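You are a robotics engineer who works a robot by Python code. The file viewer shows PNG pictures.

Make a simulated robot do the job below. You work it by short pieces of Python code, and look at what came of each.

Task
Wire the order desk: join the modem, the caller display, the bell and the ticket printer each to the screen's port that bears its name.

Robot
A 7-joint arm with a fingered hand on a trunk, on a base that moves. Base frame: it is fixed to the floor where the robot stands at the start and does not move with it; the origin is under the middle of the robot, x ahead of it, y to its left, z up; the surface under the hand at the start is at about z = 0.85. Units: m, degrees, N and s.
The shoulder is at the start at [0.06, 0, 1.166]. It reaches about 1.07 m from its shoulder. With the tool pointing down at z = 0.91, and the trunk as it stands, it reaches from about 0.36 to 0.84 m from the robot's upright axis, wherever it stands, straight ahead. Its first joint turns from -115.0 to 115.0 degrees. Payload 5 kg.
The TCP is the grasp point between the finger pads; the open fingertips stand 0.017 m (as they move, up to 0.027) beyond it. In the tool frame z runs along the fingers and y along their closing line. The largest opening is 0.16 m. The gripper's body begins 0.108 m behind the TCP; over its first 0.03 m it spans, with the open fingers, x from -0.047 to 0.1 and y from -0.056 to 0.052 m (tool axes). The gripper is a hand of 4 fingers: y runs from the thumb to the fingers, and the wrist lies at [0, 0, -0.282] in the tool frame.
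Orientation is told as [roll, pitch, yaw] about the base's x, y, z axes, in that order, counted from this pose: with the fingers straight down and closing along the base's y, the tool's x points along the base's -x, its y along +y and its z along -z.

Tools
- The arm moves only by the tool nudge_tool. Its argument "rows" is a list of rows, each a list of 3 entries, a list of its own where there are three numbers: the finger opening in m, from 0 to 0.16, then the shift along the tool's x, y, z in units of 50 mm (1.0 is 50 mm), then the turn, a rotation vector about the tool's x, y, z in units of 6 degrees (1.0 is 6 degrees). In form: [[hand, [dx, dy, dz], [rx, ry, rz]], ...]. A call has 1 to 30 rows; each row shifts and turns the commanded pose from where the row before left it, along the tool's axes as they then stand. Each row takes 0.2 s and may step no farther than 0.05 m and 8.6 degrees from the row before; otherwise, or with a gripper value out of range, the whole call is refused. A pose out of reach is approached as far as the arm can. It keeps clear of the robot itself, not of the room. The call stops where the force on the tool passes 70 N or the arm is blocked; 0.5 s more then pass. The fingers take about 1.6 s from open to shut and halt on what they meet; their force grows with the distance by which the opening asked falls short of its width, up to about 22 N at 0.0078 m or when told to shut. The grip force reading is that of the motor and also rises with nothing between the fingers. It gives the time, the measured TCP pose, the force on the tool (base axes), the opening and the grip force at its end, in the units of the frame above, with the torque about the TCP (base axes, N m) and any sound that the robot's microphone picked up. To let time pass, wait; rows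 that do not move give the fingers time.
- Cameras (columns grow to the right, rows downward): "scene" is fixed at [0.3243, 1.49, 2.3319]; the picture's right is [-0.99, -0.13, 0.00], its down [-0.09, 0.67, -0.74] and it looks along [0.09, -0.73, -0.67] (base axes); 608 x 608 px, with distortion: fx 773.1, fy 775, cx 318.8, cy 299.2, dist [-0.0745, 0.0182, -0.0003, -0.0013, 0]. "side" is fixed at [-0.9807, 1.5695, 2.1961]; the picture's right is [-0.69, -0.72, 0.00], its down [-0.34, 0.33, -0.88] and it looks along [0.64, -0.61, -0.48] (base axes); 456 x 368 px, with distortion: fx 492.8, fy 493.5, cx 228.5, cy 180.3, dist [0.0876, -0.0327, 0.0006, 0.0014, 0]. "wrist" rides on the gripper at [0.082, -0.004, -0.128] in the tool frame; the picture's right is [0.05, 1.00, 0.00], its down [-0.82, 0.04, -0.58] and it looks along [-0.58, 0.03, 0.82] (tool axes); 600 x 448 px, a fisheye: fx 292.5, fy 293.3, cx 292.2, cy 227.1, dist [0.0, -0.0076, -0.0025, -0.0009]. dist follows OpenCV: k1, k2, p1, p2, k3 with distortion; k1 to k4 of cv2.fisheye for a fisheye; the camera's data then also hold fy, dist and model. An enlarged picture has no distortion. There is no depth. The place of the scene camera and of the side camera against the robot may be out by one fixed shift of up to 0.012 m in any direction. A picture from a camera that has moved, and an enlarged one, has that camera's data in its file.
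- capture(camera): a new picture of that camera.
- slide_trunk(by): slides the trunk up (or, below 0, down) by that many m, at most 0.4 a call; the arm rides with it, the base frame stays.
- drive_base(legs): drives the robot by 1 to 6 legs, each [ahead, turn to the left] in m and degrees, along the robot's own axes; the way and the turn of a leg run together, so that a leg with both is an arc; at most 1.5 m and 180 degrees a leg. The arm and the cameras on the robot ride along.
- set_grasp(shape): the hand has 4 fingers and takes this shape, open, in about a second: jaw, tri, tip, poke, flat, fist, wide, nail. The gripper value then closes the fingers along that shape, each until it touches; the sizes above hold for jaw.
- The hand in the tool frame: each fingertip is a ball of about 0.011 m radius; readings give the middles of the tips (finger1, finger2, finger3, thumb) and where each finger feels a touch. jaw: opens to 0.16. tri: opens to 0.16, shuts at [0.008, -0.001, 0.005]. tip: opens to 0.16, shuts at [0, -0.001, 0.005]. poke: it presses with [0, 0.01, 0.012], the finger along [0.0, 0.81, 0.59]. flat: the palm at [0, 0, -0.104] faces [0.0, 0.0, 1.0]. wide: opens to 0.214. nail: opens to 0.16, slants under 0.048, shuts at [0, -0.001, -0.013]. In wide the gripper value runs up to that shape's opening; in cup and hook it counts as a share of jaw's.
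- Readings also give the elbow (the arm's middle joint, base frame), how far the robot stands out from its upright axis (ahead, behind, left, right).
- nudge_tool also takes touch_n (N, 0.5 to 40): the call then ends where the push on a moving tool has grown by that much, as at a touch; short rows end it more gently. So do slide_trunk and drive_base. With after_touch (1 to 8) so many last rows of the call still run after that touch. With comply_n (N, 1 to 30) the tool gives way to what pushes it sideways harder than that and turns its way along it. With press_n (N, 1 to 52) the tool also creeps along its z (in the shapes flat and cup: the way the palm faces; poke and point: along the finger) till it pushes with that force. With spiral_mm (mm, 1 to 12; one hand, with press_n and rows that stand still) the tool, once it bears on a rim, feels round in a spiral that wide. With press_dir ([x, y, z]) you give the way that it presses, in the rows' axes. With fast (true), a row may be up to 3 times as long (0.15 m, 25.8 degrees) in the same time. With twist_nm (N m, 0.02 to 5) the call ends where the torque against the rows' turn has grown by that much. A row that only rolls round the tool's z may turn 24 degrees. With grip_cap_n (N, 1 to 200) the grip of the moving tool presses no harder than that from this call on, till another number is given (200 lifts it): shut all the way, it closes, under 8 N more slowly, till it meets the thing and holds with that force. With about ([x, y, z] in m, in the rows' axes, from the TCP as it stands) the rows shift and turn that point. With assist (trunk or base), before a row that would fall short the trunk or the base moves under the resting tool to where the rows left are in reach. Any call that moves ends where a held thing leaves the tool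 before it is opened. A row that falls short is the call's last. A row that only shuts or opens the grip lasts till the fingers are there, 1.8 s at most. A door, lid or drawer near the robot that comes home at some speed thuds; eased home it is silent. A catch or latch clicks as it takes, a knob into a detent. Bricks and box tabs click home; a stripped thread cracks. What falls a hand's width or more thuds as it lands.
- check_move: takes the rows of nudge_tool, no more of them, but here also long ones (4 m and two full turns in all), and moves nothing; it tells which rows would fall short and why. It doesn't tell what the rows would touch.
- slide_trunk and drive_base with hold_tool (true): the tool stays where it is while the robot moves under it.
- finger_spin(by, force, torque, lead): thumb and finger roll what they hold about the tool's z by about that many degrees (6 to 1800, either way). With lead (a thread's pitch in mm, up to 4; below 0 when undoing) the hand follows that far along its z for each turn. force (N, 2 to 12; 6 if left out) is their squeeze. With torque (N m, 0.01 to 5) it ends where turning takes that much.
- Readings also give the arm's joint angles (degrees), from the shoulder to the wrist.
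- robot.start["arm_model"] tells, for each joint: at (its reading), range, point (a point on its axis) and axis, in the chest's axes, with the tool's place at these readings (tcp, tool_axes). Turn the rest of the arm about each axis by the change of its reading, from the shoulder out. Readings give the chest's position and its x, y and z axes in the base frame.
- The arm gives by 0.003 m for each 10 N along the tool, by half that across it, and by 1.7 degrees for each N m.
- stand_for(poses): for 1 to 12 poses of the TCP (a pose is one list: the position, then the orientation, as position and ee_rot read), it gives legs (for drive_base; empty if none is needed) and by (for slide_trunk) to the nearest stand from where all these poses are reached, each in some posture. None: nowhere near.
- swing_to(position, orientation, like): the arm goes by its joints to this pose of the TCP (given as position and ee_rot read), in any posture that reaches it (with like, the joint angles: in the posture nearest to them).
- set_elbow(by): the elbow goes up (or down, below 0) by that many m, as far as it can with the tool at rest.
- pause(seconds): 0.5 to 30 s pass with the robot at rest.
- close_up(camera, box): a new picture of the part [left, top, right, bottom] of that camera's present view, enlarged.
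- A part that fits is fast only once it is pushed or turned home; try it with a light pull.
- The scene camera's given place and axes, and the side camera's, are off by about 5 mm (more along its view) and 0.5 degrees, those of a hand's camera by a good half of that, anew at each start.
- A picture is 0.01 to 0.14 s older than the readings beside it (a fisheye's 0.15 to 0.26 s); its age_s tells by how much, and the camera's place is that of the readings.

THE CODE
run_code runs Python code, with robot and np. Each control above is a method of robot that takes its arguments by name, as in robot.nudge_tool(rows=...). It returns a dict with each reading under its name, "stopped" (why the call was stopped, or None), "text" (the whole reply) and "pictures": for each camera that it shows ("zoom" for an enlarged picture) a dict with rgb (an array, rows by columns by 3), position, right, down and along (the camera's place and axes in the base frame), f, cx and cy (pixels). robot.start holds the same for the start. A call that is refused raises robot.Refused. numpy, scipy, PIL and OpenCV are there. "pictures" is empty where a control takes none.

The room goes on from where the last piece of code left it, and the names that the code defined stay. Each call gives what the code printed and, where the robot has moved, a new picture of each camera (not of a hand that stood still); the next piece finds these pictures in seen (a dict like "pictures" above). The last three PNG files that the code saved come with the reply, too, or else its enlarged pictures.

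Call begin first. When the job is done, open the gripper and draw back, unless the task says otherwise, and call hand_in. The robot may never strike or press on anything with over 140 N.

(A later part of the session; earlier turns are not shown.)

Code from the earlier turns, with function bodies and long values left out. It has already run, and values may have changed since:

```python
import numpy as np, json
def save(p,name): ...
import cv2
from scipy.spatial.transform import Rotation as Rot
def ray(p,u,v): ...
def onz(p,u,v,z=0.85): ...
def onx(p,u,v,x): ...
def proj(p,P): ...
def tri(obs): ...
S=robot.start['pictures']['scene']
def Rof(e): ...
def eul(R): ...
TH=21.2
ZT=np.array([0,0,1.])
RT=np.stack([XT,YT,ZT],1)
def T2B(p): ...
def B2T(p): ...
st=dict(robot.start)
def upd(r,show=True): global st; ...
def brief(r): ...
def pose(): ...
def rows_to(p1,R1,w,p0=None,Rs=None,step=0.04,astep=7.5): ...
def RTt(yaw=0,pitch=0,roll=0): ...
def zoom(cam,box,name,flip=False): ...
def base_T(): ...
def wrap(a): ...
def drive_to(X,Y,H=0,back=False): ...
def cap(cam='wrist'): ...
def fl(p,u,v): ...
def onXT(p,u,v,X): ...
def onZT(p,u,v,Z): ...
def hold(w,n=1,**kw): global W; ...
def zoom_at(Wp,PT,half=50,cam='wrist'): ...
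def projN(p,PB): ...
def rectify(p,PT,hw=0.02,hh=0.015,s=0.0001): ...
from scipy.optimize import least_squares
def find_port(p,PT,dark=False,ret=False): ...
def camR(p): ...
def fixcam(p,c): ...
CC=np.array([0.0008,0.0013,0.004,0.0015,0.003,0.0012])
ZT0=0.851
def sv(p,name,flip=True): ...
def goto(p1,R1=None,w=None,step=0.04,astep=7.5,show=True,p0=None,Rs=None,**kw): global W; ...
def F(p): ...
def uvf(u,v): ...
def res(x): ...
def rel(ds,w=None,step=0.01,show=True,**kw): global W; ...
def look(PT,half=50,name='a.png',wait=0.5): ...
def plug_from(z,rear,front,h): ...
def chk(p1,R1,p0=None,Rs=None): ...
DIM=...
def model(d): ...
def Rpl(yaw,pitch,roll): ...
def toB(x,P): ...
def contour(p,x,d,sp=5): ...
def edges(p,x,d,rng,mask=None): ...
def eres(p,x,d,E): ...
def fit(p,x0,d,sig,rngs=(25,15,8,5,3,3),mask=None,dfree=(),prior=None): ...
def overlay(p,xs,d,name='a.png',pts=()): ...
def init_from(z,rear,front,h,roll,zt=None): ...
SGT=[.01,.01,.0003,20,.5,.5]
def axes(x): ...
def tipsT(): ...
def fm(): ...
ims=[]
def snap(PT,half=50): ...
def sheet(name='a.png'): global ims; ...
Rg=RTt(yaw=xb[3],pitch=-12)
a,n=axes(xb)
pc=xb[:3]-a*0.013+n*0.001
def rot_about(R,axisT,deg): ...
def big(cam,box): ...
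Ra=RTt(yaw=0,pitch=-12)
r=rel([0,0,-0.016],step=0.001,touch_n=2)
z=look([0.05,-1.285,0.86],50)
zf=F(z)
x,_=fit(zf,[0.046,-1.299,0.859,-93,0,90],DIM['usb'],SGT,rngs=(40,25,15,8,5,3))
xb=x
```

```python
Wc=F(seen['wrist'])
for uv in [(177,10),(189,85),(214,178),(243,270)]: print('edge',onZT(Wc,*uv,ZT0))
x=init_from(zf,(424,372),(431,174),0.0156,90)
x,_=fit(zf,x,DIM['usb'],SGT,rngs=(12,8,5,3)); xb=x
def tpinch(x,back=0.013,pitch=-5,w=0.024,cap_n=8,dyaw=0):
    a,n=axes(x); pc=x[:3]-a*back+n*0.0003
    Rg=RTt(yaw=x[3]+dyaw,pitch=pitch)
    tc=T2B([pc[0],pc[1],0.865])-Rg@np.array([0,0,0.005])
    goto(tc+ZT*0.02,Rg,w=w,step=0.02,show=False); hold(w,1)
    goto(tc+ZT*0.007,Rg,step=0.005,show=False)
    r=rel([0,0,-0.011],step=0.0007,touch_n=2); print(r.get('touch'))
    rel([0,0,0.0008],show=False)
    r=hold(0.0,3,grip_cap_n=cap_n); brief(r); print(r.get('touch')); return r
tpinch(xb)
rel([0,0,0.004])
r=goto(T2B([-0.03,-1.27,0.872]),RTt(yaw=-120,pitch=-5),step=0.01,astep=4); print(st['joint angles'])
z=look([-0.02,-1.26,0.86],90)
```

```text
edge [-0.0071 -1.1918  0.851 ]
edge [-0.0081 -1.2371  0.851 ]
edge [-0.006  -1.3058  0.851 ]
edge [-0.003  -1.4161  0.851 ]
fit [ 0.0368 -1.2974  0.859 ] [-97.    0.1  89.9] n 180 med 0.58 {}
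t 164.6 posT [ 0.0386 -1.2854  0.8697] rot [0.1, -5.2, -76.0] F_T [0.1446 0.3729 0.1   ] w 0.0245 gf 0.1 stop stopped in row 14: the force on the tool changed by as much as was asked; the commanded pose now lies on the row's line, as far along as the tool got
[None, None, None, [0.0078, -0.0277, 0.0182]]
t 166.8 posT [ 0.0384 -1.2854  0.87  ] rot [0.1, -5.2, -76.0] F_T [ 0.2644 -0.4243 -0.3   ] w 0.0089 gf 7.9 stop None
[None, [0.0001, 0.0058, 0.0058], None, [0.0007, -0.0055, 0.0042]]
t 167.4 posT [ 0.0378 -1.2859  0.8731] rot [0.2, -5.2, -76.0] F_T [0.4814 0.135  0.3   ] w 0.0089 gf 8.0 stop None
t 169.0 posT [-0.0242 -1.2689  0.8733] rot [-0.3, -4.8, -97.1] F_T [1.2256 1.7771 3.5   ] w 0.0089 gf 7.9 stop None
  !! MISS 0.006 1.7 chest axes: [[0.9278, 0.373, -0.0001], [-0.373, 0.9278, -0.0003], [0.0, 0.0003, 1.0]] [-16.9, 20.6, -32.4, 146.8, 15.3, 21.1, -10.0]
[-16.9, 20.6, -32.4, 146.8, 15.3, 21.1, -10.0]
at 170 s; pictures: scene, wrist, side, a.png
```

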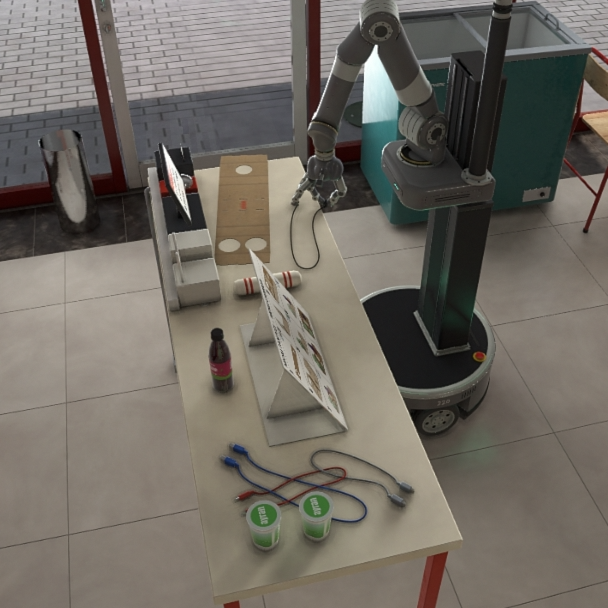

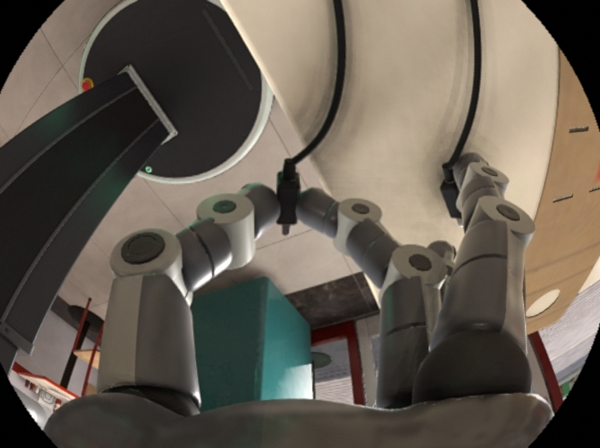

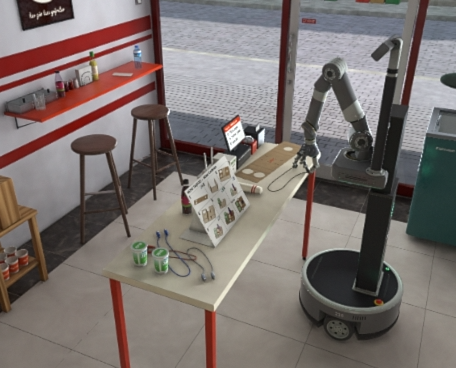

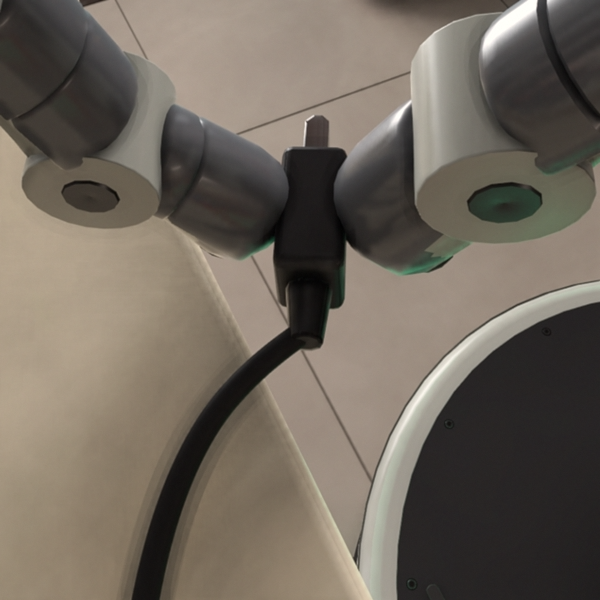

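```python
print(st.get('touch'))
r=upd(robot.drive_base(legs=[[-0.14,0]],hold_tool=True)); print(base_T(),r['joint angles'],r.get('touch'))
r=goto(T2B([-0.03,-1.27,0.874]),RTt(yaw=-120,pitch=-5),step=0.01,astep=4); print(r.get('touch'))
hold(0.012,1);hold(0.02,1);hold(0.04,2)
rel([0,0,0.03])
z=look([-0.02,-1.26,0.85],60); zA=z
robot.pause(seconds=0.5); big('side',[275,150,315,190]); big('scene',[290,180,350,240]); sheet('b.png')
```

```text
[[0.0236, 0.0973, 0.0084], [0.0, 0.0069, 0.0059], None, [-0.0008, -0.0058, 0.0036]]
t 173.2 posT [-0.0243 -1.2704  0.8741] rot [-0.6, -4.9, -97.0] F_T [1.1284 0.4204 1.4   ] w 0.0089 gf 8.3 stop None
(np.float64(-0.5015844400117219), np.float64(-1.180614225536067), 0.8000000000000007) [-16.3, 32.4, -29.6, 123.9, 12.2, 36.1, -8.7] [[0.0227, 0.0966, 0.0087], [-0.0004, 0.0058, 0.006], None, [0.0001, -0.0064, 0.0037]]
t 174.0 posT [-0.0298 -1.2691  0.8746] rot [0.1, -4.7, -98.5] F_T [1.0504 0.7724 0.5   ] w 0.0089 gf 8.0 stop None
[[0.0252, 0.0983, 0.0112], [0.0002, 0.0062, 0.0056], None, [0.0009, -0.0064, 0.0046]]
t 177.7 posT [-0.0299 -1.2707  0.9054] rot [0.0, -4.8, -98.5] F_T [-0.5385 -0.0057 -0.6   ] w 0.0399 gf 0.0 stop None
at 179 s; pictures: scene, wrist, side, a.png, b.png
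```

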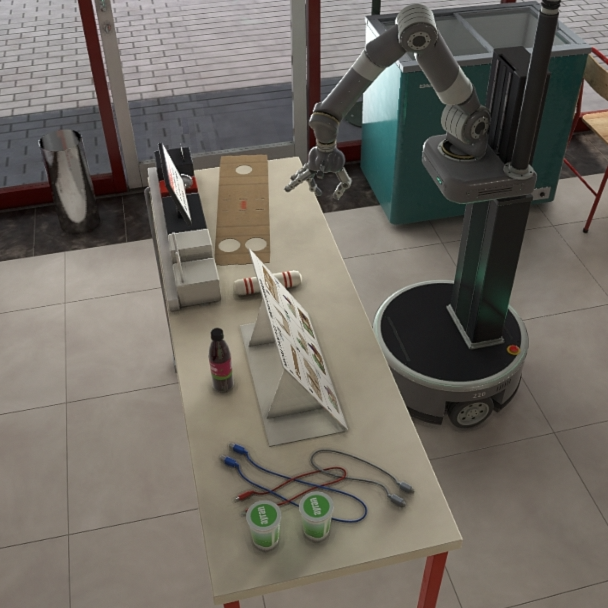

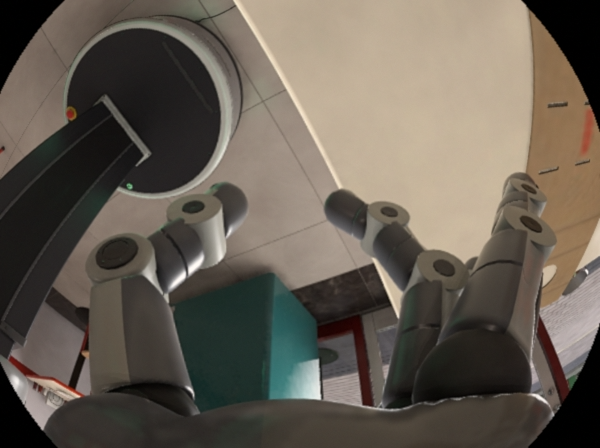

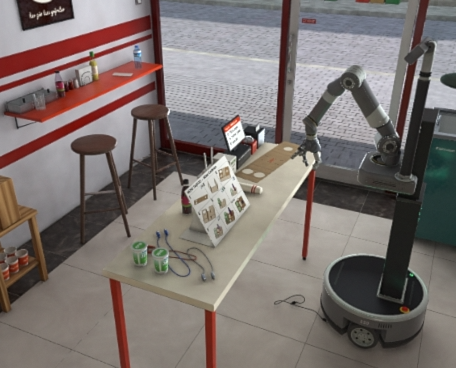

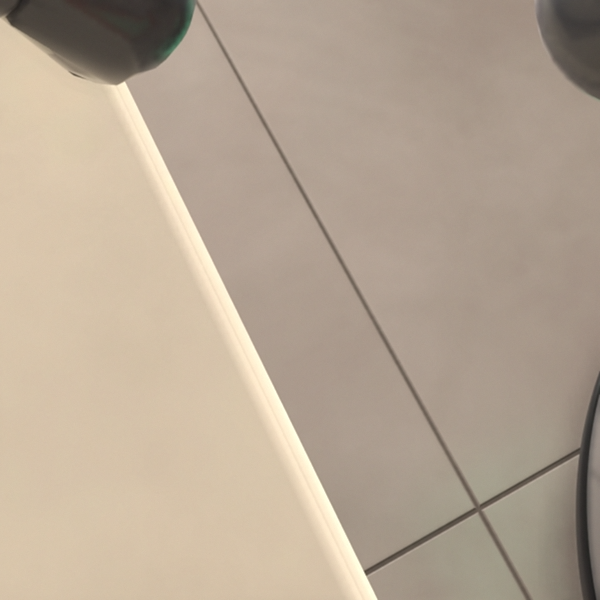

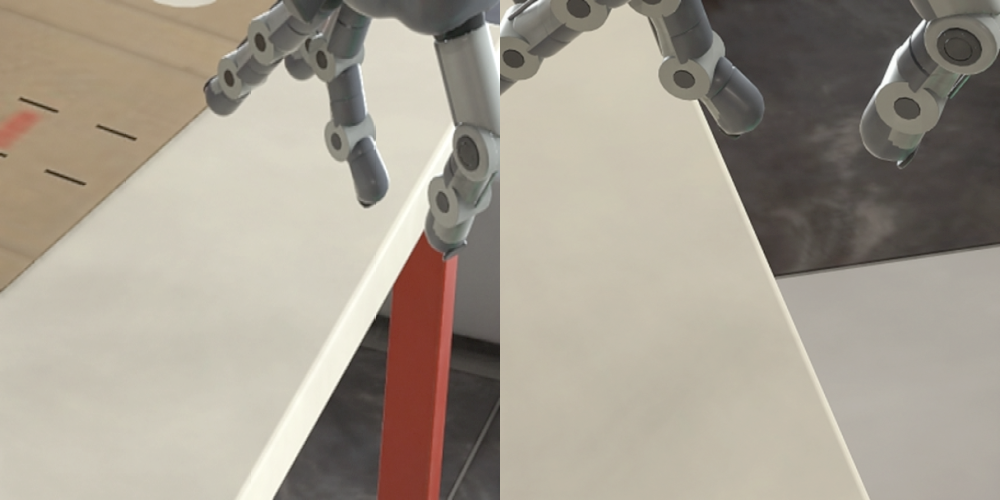

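```python
zs=zoom('side',[260,270,340,350],'a.png')
zw=zoom('wrist',[160,0,260,100],'b.png')
print(base_T())
```

```text
(np.float64(-0.5014912076316004), np.float64(-1.1806503879930752), 0.8000000000000007)
at 179 s; pictures: a.png, b.png
```

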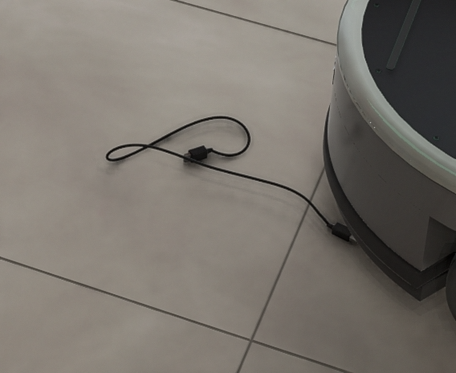

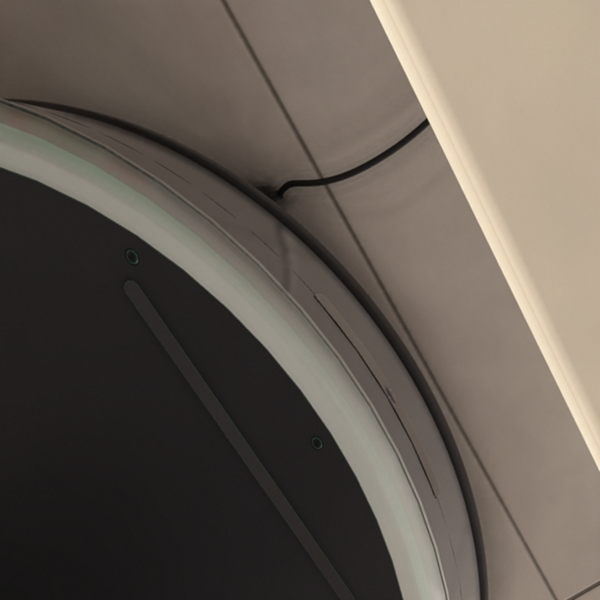

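```python
for n_,uv in dict(plugA=(342,232),relA=(330,225),plugB=(197,153),loop1=(107,156),loop2=(245,125)).items(): print(n_,B2T(onz(zs,*uv,0.007)))
print(B2T(onz(F(zw),270,192,0.007)))
goto(T2B([-0.03,-1.2,1.0]),RTt(yaw=0,pitch=0),w=0.06)
r=upd(robot.drive_base(legs=[[-0.33,0]])); print(base_T())
r=robot.stand_for(poses=[list(T2B([-0.26,-0.97,0.02]))+[0,0,TH]]); print(r['text'])
zs=zoom('side',[260,270,340,350],'a.png')
```

```text
plugA [-0.2523 -0.9888  0.007 ]
relA [-0.2347 -0.9945  0.007 ]
plugB [-0.0338 -1.0503  0.007 ]
loop1 [ 0.0747 -0.9928  0.007 ]
loop2 [-0.0758 -1.1316  0.007 ]
[-0.2542 -1.0219  0.007 ]
t 182.4 posT [-0.0288 -1.1987  0.9978] rot [-0.4, -0.2, 20.9] F_T [ 0.5594 -0.217  -0.1   ] w 0.0593 gf 0.0 stop None
t 184.6 posT [-0.3589 -1.2023  0.9971] rot [-0.4, -0.1, 20.8] F_T [ 0.1237  0.5956 -0.5   ] w 0.0593 gf 0.1 stop None
(np.float64(-0.8320119220051159), np.float64(-1.1857726306680185), 0.6999999999999993)
legs: []
by: -0.6
at 185 s; pictures: scene, wrist, side, a.png
```

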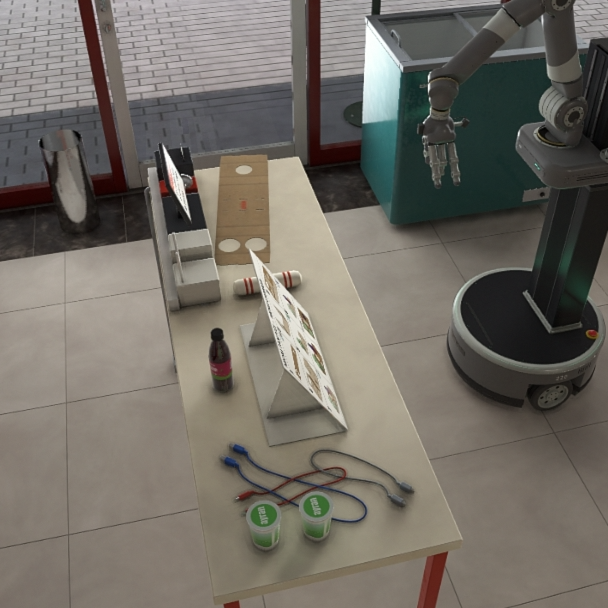

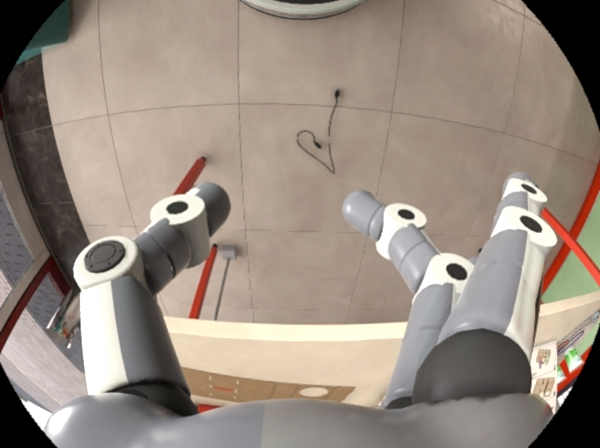

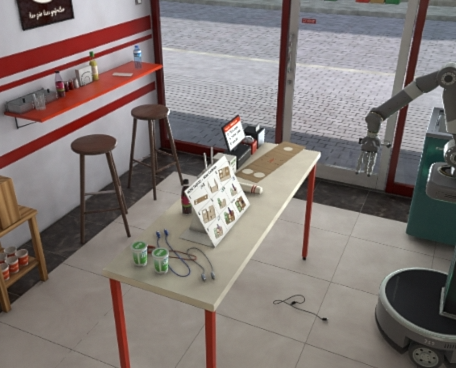

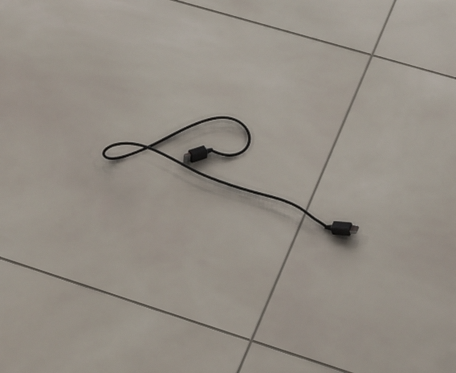

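```python
goto(T2B([-0.28,-1.08,1.0]),RTt(yaw=0,pitch=0))
r=upd(robot.slide_trunk(by=-0.35)); r=upd(robot.slide_trunk(by=-0.33)); print(r['text'])
r=goto(T2B([-0.25,-1.01,0.09]),RTt(yaw=0,pitch=0),w=0.10)
z=look([-0.25,-1.01,0.008],60); zA=z; print(st['joint angles'])
```

```text
t 185.9 posT [-0.2806 -1.08    1.0028] rot [-0.2, 0.0, 21.2] F_T [-0.704 -0.156  0.3  ] w 0.0596 gf 0.1 stop None
t 190.7 posT [-0.2792 -1.0815  0.653 ] rot [-0.1, -0.2, 21.2] F_T [-0.9532  0.5843  0.1   ] w 0.0596 gf 0.0 stop None
t 195.1 posT [-0.2793 -1.081   0.3232] rot [-0.1, -0.1, 21.2] F_T [ 0.5328  0.5441 -1.    ] w 0.0596 gf 0.1 stop None
t: 195.1
position: [0.2613, -0.5105, 0.3232]
ee_rot: [-0.1, -0.1, 21.2]
contact_force: [0.3, 0.7, -1.0]
ft_torque: [0.0, -0.02, 0.02]
width: 0.0596
gripper_force: 0.1
shape: tip
fingertips: [[0.0292, 0.1239, -0.014], [-0.0004, 0.0406, 0.0061], [-0.0302, 0.1225, -0.013], [0.0007, -0.0421, 0.0043]]
joint angles: [-13.5, 21.8, -2.6, 109.3, -14.0, 57.0, -94.3]
elbow: [-0.011, -0.6838, 0.8371]
trunk travel left (down, up): [-0.095, 0.895]
robot x, y, heading: [-0.2159, -0.8079, 21.9]
stands out: [0.611, 0.302, 0.345, 0.345]
chest position: [-0.2153, -0.8076, 0.4892]
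chest axes: [[0.9278, 0.3732, -0.0001], [-0.3732, 0.9278, -0.0001], [0.0, 0.0001, 1.0]]
t 197.0 posT [-0.2513 -1.0105  0.0896] rot [0.0, 0.0, 21.3] F_T [0.3825 0.7097 0.3   ] w 0.0976 gf 0.0 stop None
[-18.5, 51.2, -0.8, 100.3, -7.2, 33.0, -80.8]
at 197 s; pictures: scene, wrist, side, a.png
```

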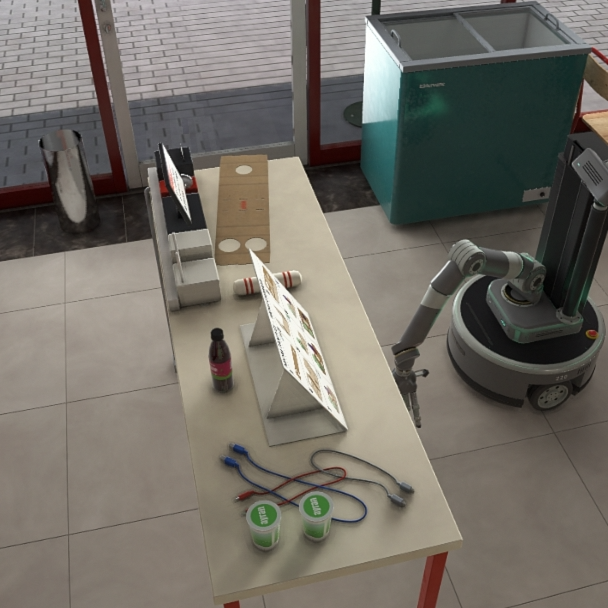

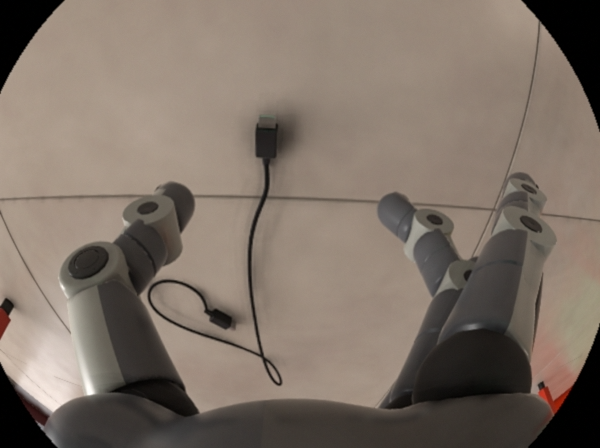

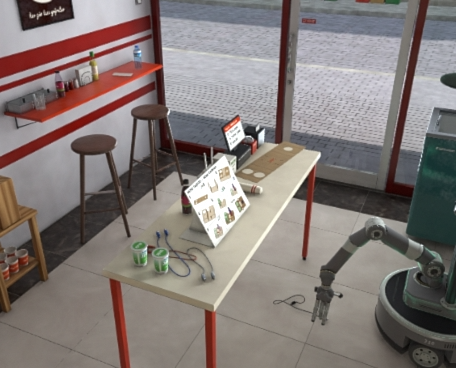

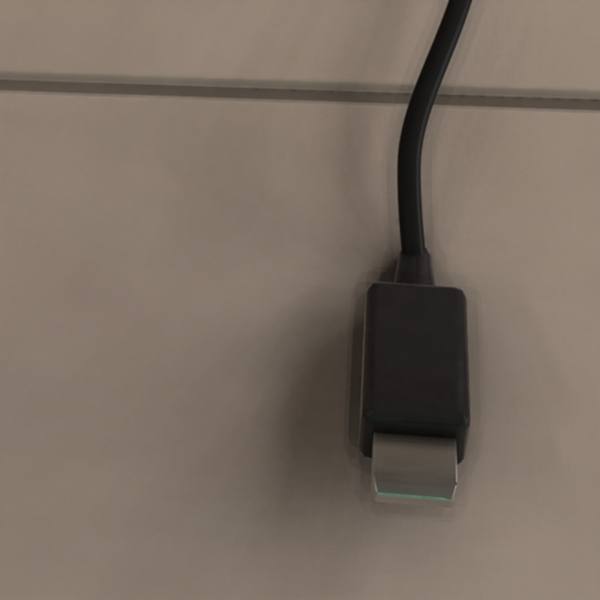

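```python
d=DIM['usb']
zf=F(zA); x=init_from(zf,(416,286),(417,418),0.0115,0,zt=0.0)
x,_=fit(zf,x,d,[.01,.01,.003,20,10,15],rngs=(15,10,8,5,3)); overlay(zf,[x],d,'b.png'); xb=x
print(st['text'])
def goto_yaw(PT,yaw0,yaw1,pitch,roll=0,nst=None):
    p0=B2T(pose()[0]); e=eul(pose()[1]); nst=nst or int(np.ceil(abs(yaw1-yaw0)/60))
    for i in range(1,nst+1):
        t=i/nst
        r=goto(T2B(p0+(np.array(PT)-p0)*t),RTt(yaw0+(yaw1-yaw0)*t,e[1]+(pitch-e[1])*t,e[0]+(roll-e[0])*t),show=(i==nst))
        if r['miss']: break
    return r
r=goto_yaw([xb[0]+0.015,xb[1],0.06],0,-175,-20); print(st['joint angles'])
z=look(xb[:3]+[0.012,0,0],50); zB_=z
```

```text
fit [-0.2716 -1.0271  0.0084] [-181.7  -20.5   -1.3] n 121 med 0.4 {}
t: 197.5
position: [0.262, -0.4348, 0.0899]
ee_rot: [0.1, -0.1, 21.3]
contact_force: [0.1, -0.7, 0.0]
mean force: [0.3, -0.26, -0.09]
ft_torque: [0.02, 0.01, -0.02]
width: 0.0976
gripper_force: 0.0
shape: tip
fingertips: [[0.0292, 0.1239, -0.014], [-0.0002, 0.0597, 0.0064], [-0.0302, 0.1225, -0.013], [-0.0004, -0.0623, 0.0042]]
joint angles: [-18.5, 51.2, -0.8, 100.3, -7.2, 33.0, -80.8]
elbow: [0.0915, -0.5762, 0.699]
trunk travel left (down, up): [-0.095, 0.895]
robot x, y, heading: [-0.2159, -0.8079, 21.9]
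stands out: [0.643, 0.302, 0.345, 0.345]
chest position: [-0.216, -0.8084, 0.4865]
chest axes: [[0.9278, 0.3732, -0.0001], [-0.3732, 0.9278, -0.0001], [0.0, 0.0002, 1.0]]
t 203.5 posT [-0.2568 -1.0277  0.061 ] rot [0.2, -20.4, -153.7] F_T [0.0723 0.1865 1.3   ] w 0.0976 gf 0.1 stop None
[-41.9, 75.2, -44.2, 78.3, 27.1, 83.3, 46.6]
at 204 s; pictures: scene, wrist, side, b.png, a.png
```

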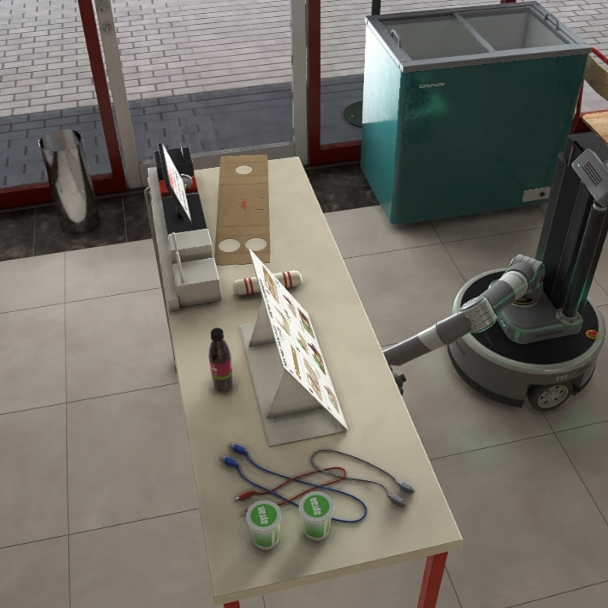

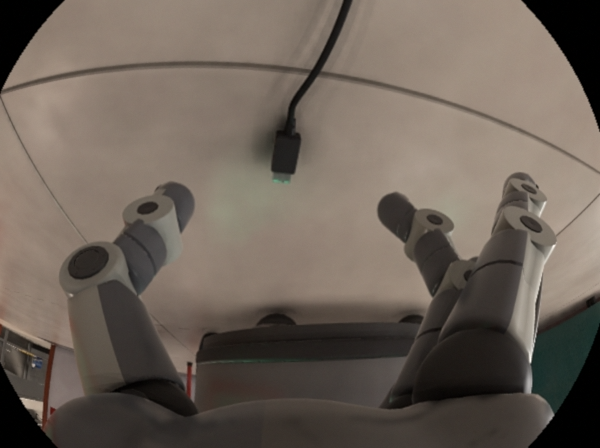

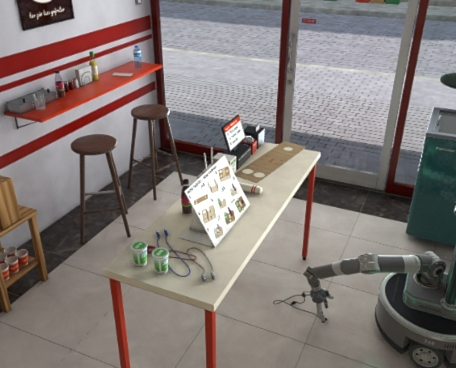

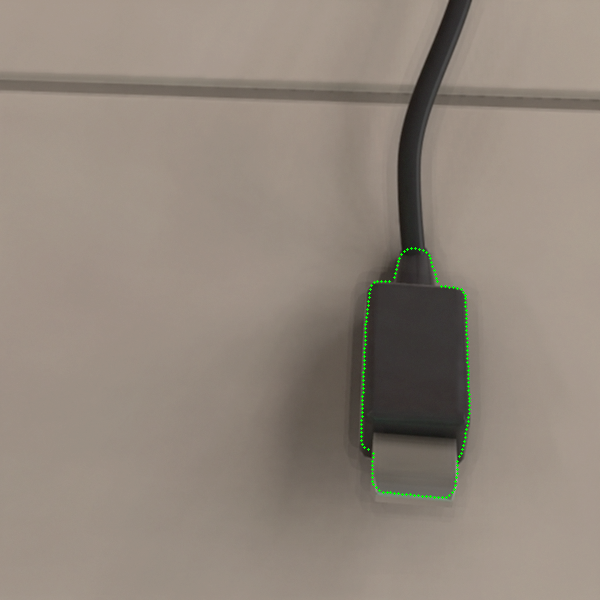

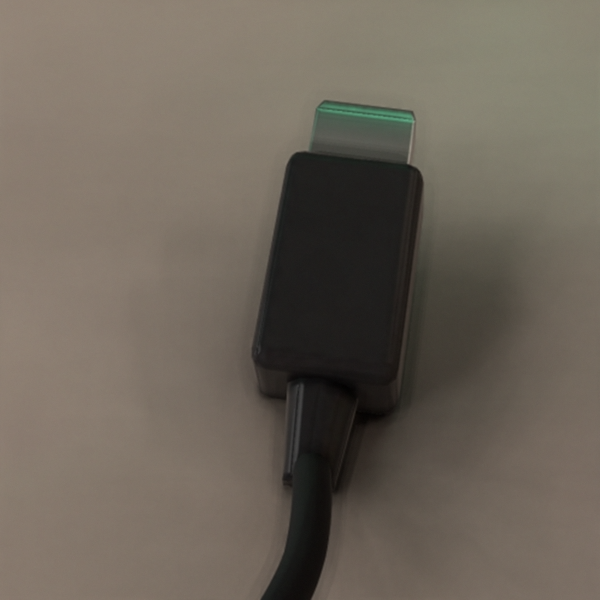

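```python
def fitN(ps,x0,d,sig,rngs=(25,15,8,5,3,3),masks=None,osig=3.0):
    x=np.array(x0,float); x0=x.copy(); sig=np.array(sig,float); off=np.zeros((len(ps),2)); masks=masks or [None]*len(ps)
    def sh(p,o):
        q=dict(p); q['cx']=p['cx']+o[0]; q['cy']=p['cy']+o[1]; return q
    for p in ps: edges(p,x,d,2)
    for rng in rngs:
        Es=[edges(sh(p,o),x,d,rng,m) for p,o,m in zip(ps,off,masks)]; s=max(0.7,rng/5)
        def f(v):
            r=np.concatenate([eres(sh(p,v[6+2*i:8+2*i]),v[:6],d,E) for i,(p,E) in enumerate(zip(ps,Es))])/s
            return np.r_[np.sign(r)*np.sqrt(np.log1p(r*r))*0.4,(v[:6]-x0)/sig,v[6:]/osig]
        so=least_squares(f,np.r_[x,off.ravel()],x_scale=[1e-3]*3+[3]*3+[5]*off.size,max_nfev=15); x=so.x[:6]; off=so.x[6:].reshape(-1,2)
    print('fitN',x[:3],np.round(x[3:],1),'off',np.round(off.ravel(),1),[len(E) for E in Es])
    return x,[sh(p,o) for p,o in zip(ps,off)]
pA,pB=F(zA),F(zB_)
Pr,e=tri([(pA,*uvf(416,285)),(pB,*uvf(323,368))]); Pf,e2=tri([(pA,*uvf(417,420)),(pB,*uvf(356,160))]); Pr=B2T(Pr);Pf=B2T(Pf); print(Pr,Pf,e,e2)
dd=Pf-Pr; yw=np.degrees(np.arctan2(dd[1],dd[0])); pt=-np.degrees(np.arcsin(dd[2]/np.linalg.norm(dd)))
x=np.r_[Pf-Rpl(yw,pt,0)@[0,0,0.0057],yw,pt,0]
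x,qs=fitN([pA,pB],x,d,[.01,.01,.01,20,20,20]); overlay(qs[0],[x],d,'b.png'); overlay(qs[1],[x],d,'a.png'); xb=x
print('lowest',[ (x[:3]+P@Rpl(*x[3:]).T)[:,2].min() for P in model(d)])
```

```text
[-0.2492 -1.0259  0.0109] [-0.2725 -1.0255  0.0184] [0.0013, 0.0013] [0.0013, 0.0013]
fitN [-0.2737 -1.0253  0.0135] [178.4 -23.6   0.9] off [-9.8  2.9 -7.9 -0.4] [124, 179]
lowest [np.float64(-0.0016122648105293038), np.float64(0.011321930792982004), np.float64(-0.0032152748718100883)]
at 204 s; pictures: b.png, a.png
```

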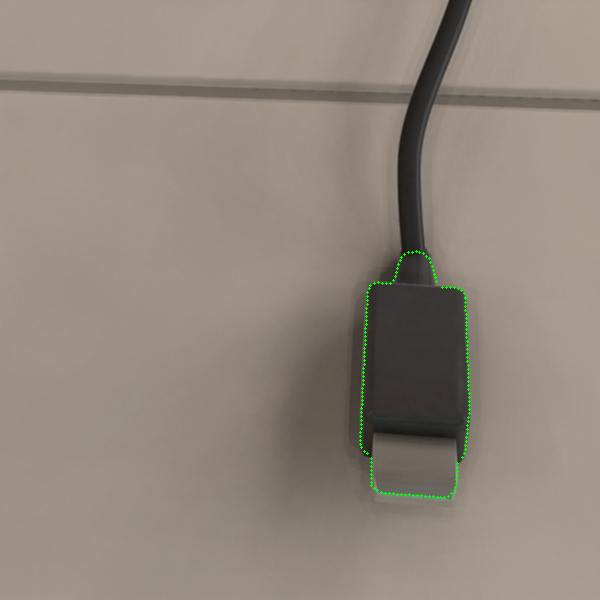

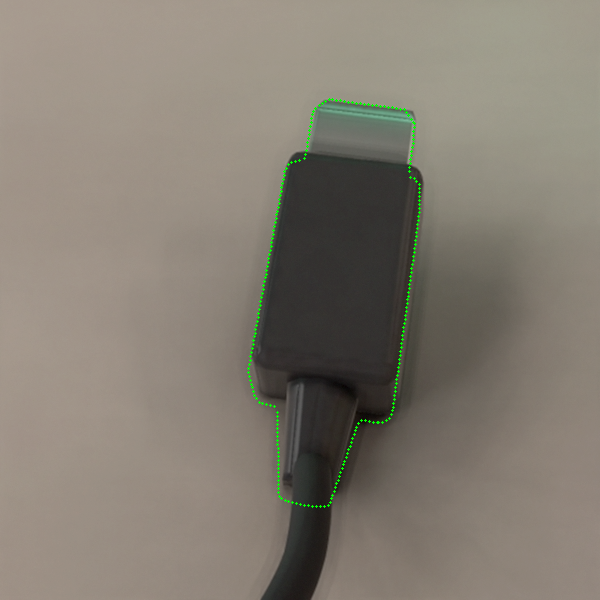

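```python
CC[0]+=0.001
a,n=axes(xb); ax=Rpl(*xb[3:])[:,0]
pc=xb[:3]-ax*0.0145
Rg=RTt(yaw=xb[3]+9,pitch=-30)
tc=T2B([pc[0],pc[1],0.015])-Rg@np.array([0,0,0.005])
goto(tc+ZT*0.02,Rg,w=0.032,step=0.02); hold(0.032,2)
goto(tc+ZT*0.007,Rg,step=0.005)
r=rel([0,0,-0.012],step=0.0007,touch_n=2.5); print(r.get('touch'),tipsT())
z=look(pc,50); zf=F(z)
x,_=fit(zf,xb,d,[.005,.005,.001,10,3,3],rngs=(20,12,8,5,3)); overlay(zf,[x],d,'a.png',pts=tipsT())
print((tipsT()-x[:3])@Rpl(*x[3:]))
```

```text
t 204.8 posT [-0.2573 -1.025   0.0387] rot [-0.1, -29.7, -151.5] F_T [ 0.2701 -0.9628 -0.6   ] w 0.0614 gf 0.0 stop None
t 206.8 posT [-0.2603 -1.025   0.0246] rot [-0.2, -30.0, -151.1] F_T [ 0.3464  0.6165 -0.4   ] w 0.0316 gf 0.1 stop None
t 209.6 posT [-0.2596 -1.0243  0.0192] rot [-0.3, -30.0, -151.0] F_T [0.2017 0.2435 1.    ] w 0.0316 gf 0.1 stop stopped in row 11: the force on the tool changed by as much as was asked; the commanded pose now lies on the row's line, as far along as the tool got
[None, None, None, [0.0069, -0.0319, 0.0195]] [[-0.2097 -1.1447  0.0172]
 [-0.2589 -1.0505  0.0139]
 [-0.2613 -1.1503  0.0467]
 [-0.2651 -0.9952  0.016 ]]
fit [-0.276  -1.0251  0.0144] [178.8 -16.2  -1. ] n 197 med 0.4 {}
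[[-0.0653  0.1177  0.024 ]
 [-0.0171  0.0249  0.0048]
 [-0.0076  0.1242  0.0381]
 [-0.0094 -0.0302  0.0038]]
at 210 s; pictures: scene, wrist, side, a.png
```

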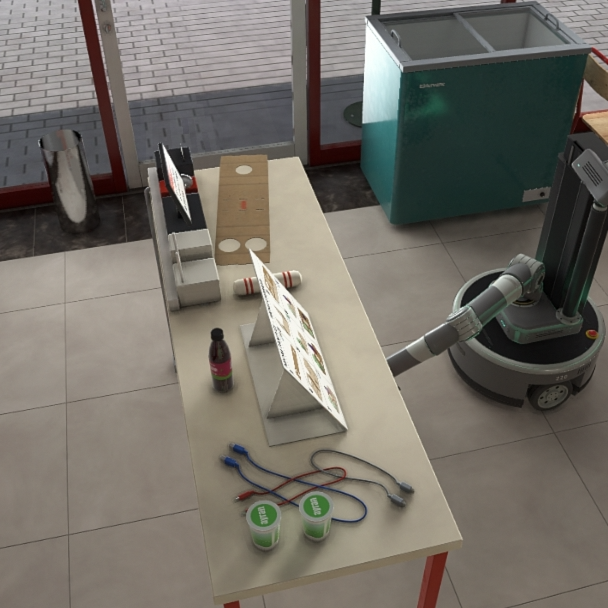

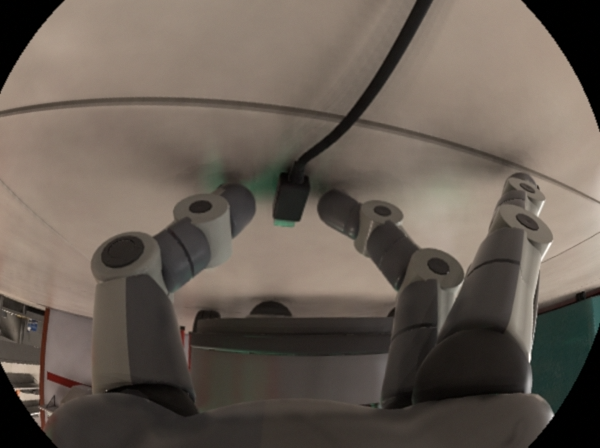

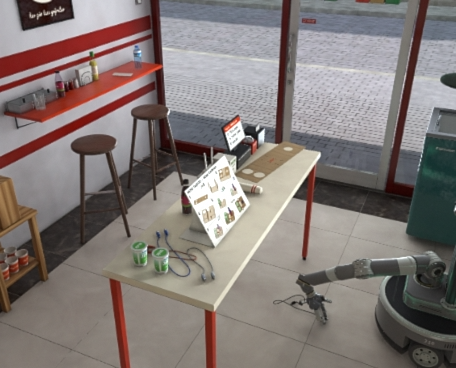

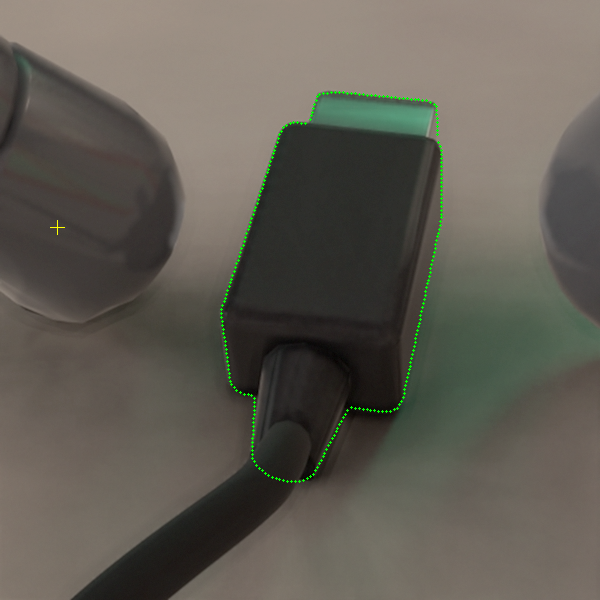

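```python
rel(n*0.001-a*0.001+ZT*0.0004)
r=hold(0.0,3,grip_cap_n=5); brief(r); print(r.get('touch'),r['fingertips']); snap(pc)
r=rel([0,0,0.03],step=0.005); print(r.get('touch')); robot.pause(seconds=0.5); snap(pc+ZT*0.03)
r=hold(0.0,3,grip_cap_n=9); brief(r); print(r.get('touch'),r['fingertips'])
r=rel([0,0,0.06],step=0.01); upd(robot.pause(seconds=0.5)); z=snap(pc+ZT*0.09)
sheet('b.png')
def cam2plug(p,x):
    R=camR(p); return R.T@(T2B(x[:3])-p['position']), R.T@RT@Rpl(*x[3:])
def plug_in(p,h):
    R=camR(p); e=Rot.from_matrix(RT.T@R@h[1]).as_euler('xyz',degrees=True)
    return np.r_[B2T(p['position']+R@h[0]),e[2],e[1],e[0]]
h0=cam2plug(zf,x); zf2=F(z); x2=plug_in(zf2,h0)
x2,_=fit(zf2,x2,d,[.003,.003,.003,8,8,8],rngs=(20,12,8,5,3)); overlay(zf2,[x2],d,'a.png',pts=tipsT())
print((tipsT()-x2[:3])@Rpl(*x2[3:]))
```

```text
t 210.5 posT [-0.2596 -1.0262  0.0217] rot [-0.2, -30.0, -151.1] F_T [ 0.2435 -0.2017 -0.1   ] w 0.0319 gf 0.0 stop None
t 212.2 posT [-0.2594 -1.0264  0.0218] rot [-0.1, -30.0, -151.1] F_T [ 0.4775 -1.2578  1.    ] w 0.0123 gf 5.0 stop None
[[0.0351, 0.1125, 0.0037], [0.0007, 0.0079, 0.0053], None, [-0.0011, -0.0077, 0.0049]] [[0.0291, 0.1118, -0.0035], [-0.0002, 0.0162, 0.0059], [-0.0297, 0.1095, -0.0032], [0.0002, -0.0189, 0.0044]]
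t 213.8 posT [-0.2589 -1.0248  0.0509] rot [-0.2, -29.9, -151.0] F_T [-0.5385 -0.0057 -0.4   ] w 0.0122 gf 4.9 stop None
[None, [0.0012, 0.0082, 0.006], None, [-0.001, -0.0084, 0.0045]]
t 215.1 posT [-0.2589 -1.025   0.0507] rot [-0.3, -30.0, -151.1] F_T [-0.1656 -0.1503  0.2   ] w 0.0114 gf 8.8 stop None
[None, [0.0012, 0.0076, 0.0059], None, [-0.0012, -0.0079, 0.0048]] [[0.0296, 0.0956, 0.0035], [-0.0002, 0.0162, 0.0059], [-0.0304, 0.0962, 0.0043], [-0.0006, -0.0179, 0.0042]]
t 216.7 posT [-0.2591 -1.0266  0.1115] rot [-0.2, -29.9, -151.0] F_T [ 0.5441 -0.5328 -0.2   ] w 0.0114 gf 8.6 stop None
t 217.3 posT [-0.259  -1.0265  0.1112] rot [-0.3, -29.9, -151.1] F_T [-0.1446 -0.3729  0.3   ] w 0.0114 gf 8.5 stop None
fit [-0.2781 -1.0286  0.1014] [181.7 -19.3  -0.3] n 162 med 0.74 {}
[[-0.0529  0.0903  0.0079]
 [-0.0151  0.0148  0.0104]
 [ 0.0059  0.0958  0.02  ]
 [-0.0117 -0.0192  0.011 ]]
at 217 s; pictures: scene, wrist, side, b.png, a.png
```

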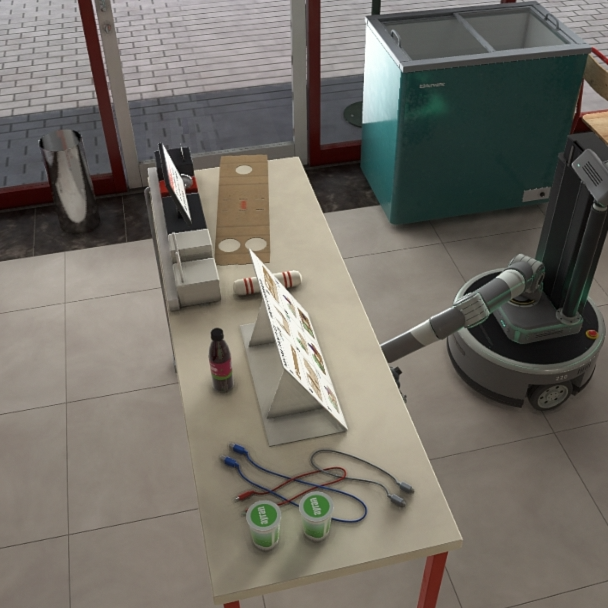

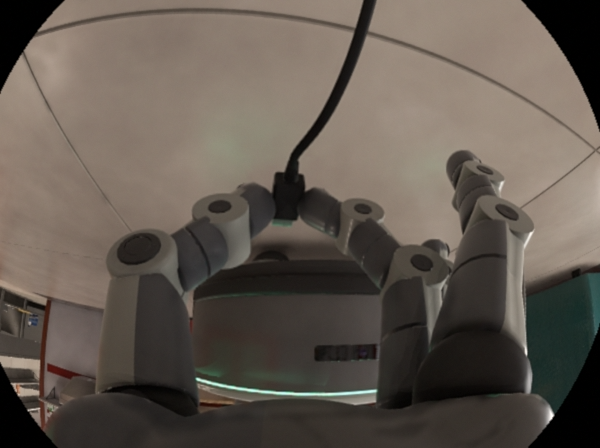

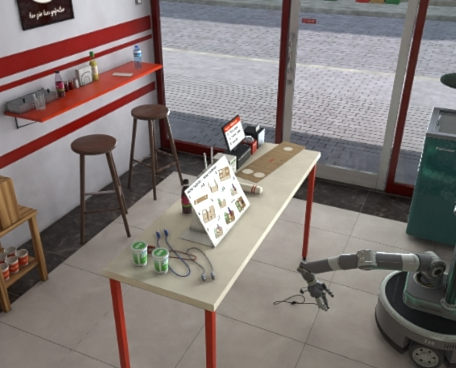

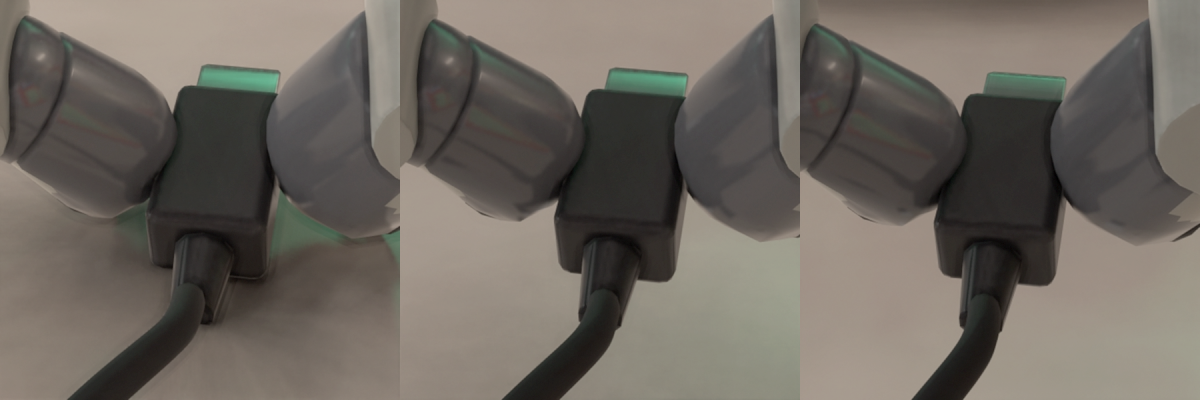

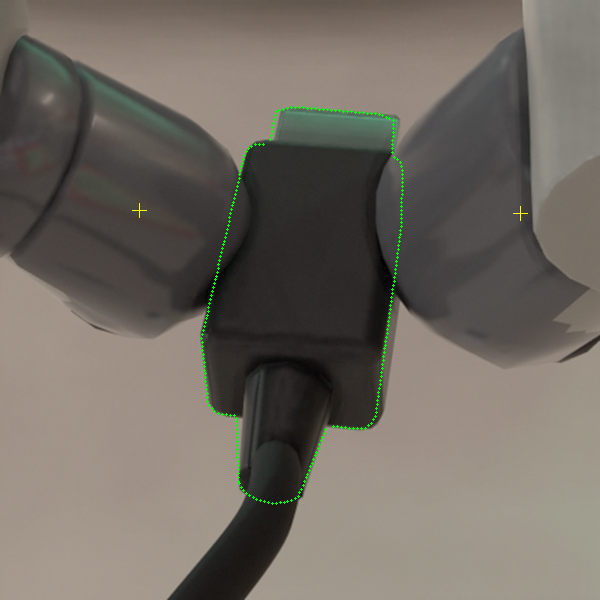

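```python
HAND=h0
r=goto(T2B([-0.30,-1.05,0.30]),RTt(-171,-20),step=0.02)
r=upd(robot.slide_trunk(by=0.40))
r=goto_yaw([-0.30,-1.15,0.72],-171,9,-10)
r=upd(robot.slide_trunk(by=0.40)); print(r['trunk travel left (down, up)'],r['joint angles'])
upd(robot.pause(seconds=2))
```

```text
t 219.7 posT [-0.3003 -1.0492  0.2993] rot [0.2, -20.1, -149.7] F_T [ 0.3215 -0.5537  0.2   ] w 0.0114 gf 8.7 stop None
t 225.1 posT [-0.2992 -1.0508  0.6975] rot [0.0, -20.3, -149.7] F_T [-0.1769  0.9267 -0.6   ] w 0.0114 gf 9.3 stop None
t 231.9 posT [-0.3002 -1.1508  0.7222] rot [-0.2, -9.8, 30.2] F_T [-0.3882 -0.1712 -1.5   ] w 0.0113 gf 9.1 stop None
t 237.2 posT [-0.2999 -1.151   1.1217] rot [-0.1, -9.9, 30.0] F_T [ 0.1921 -0.6108 -0.5   ] w 0.0113 gf 9.4 stop None
[-0.893, 0.097] [-21.4, 13.0, -20.0, 123.0, -1.3, 40.9, -113.5]
t 239.3 posT [-0.2998 -1.1509  1.1221] rot [-0.1, -9.8, 30.0] F_T [-0.0989  0.5746 -1.    ] w 0.0113 gf 9.0 stop None
at 239 s; pictures: scene, wrist, side
```

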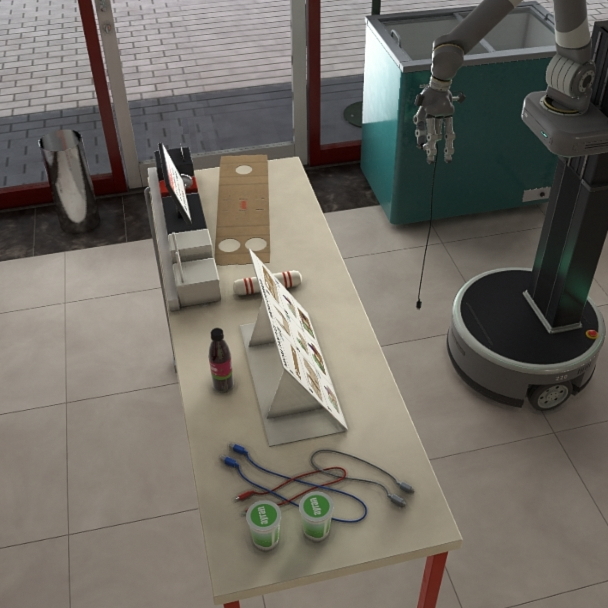

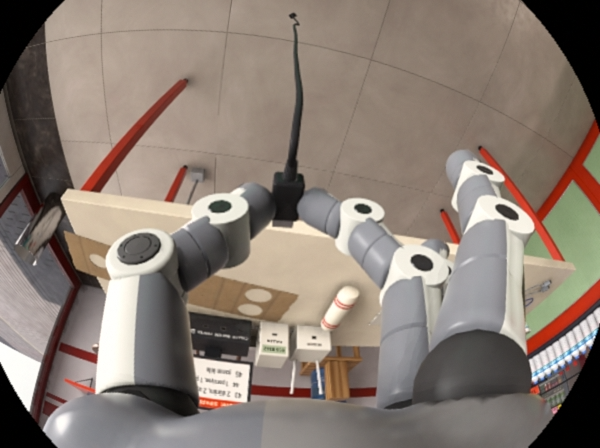

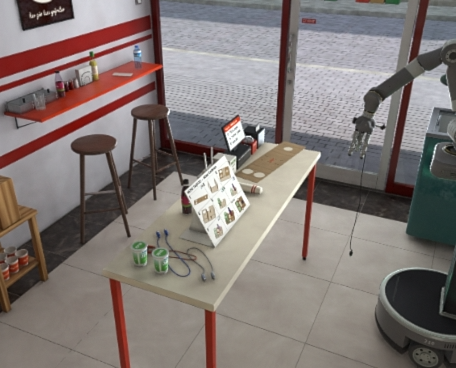

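```python
P,e=tri([(seen['scene'],419,305),(seen['side'],351,253)]); print(B2T(P),e)
r=upd(robot.slide_trunk(by=0.09))
r=goto(T2B([-0.28,-1.18,1.55]),RTt(9,-20),step=0.015); print(r['joint angles'])
upd(robot.pause(seconds=4))
```

```text
[-0.3341 -1.1297  0.4414] [0.0028, 0.0028]
t 242.0 posT [-0.299  -1.1498  1.2113] rot [-0.1, -9.8, 30.0] F_T [-0.6984 -0.6944  0.4   ] w 0.0113 gf 8.8 stop None
t 247.1 posT [-0.2806 -1.179   1.5489] rot [0.2, -19.8, 30.5] F_T [-0.1808 -0.4662  0.2   ] w 0.0113 gf 8.6 stop None
[-19.5, -5.4, -19.7, 92.8, -23.6, 86.3, -124.5]
t 251.1 posT [-0.2805 -1.1796  1.5489] rot [0.3, -19.8, 30.5] F_T [-0.3577  0.4605 -1.6   ] w 0.0113 gf 8.6 stop None
at 251 s; pictures: scene, wrist, side
```

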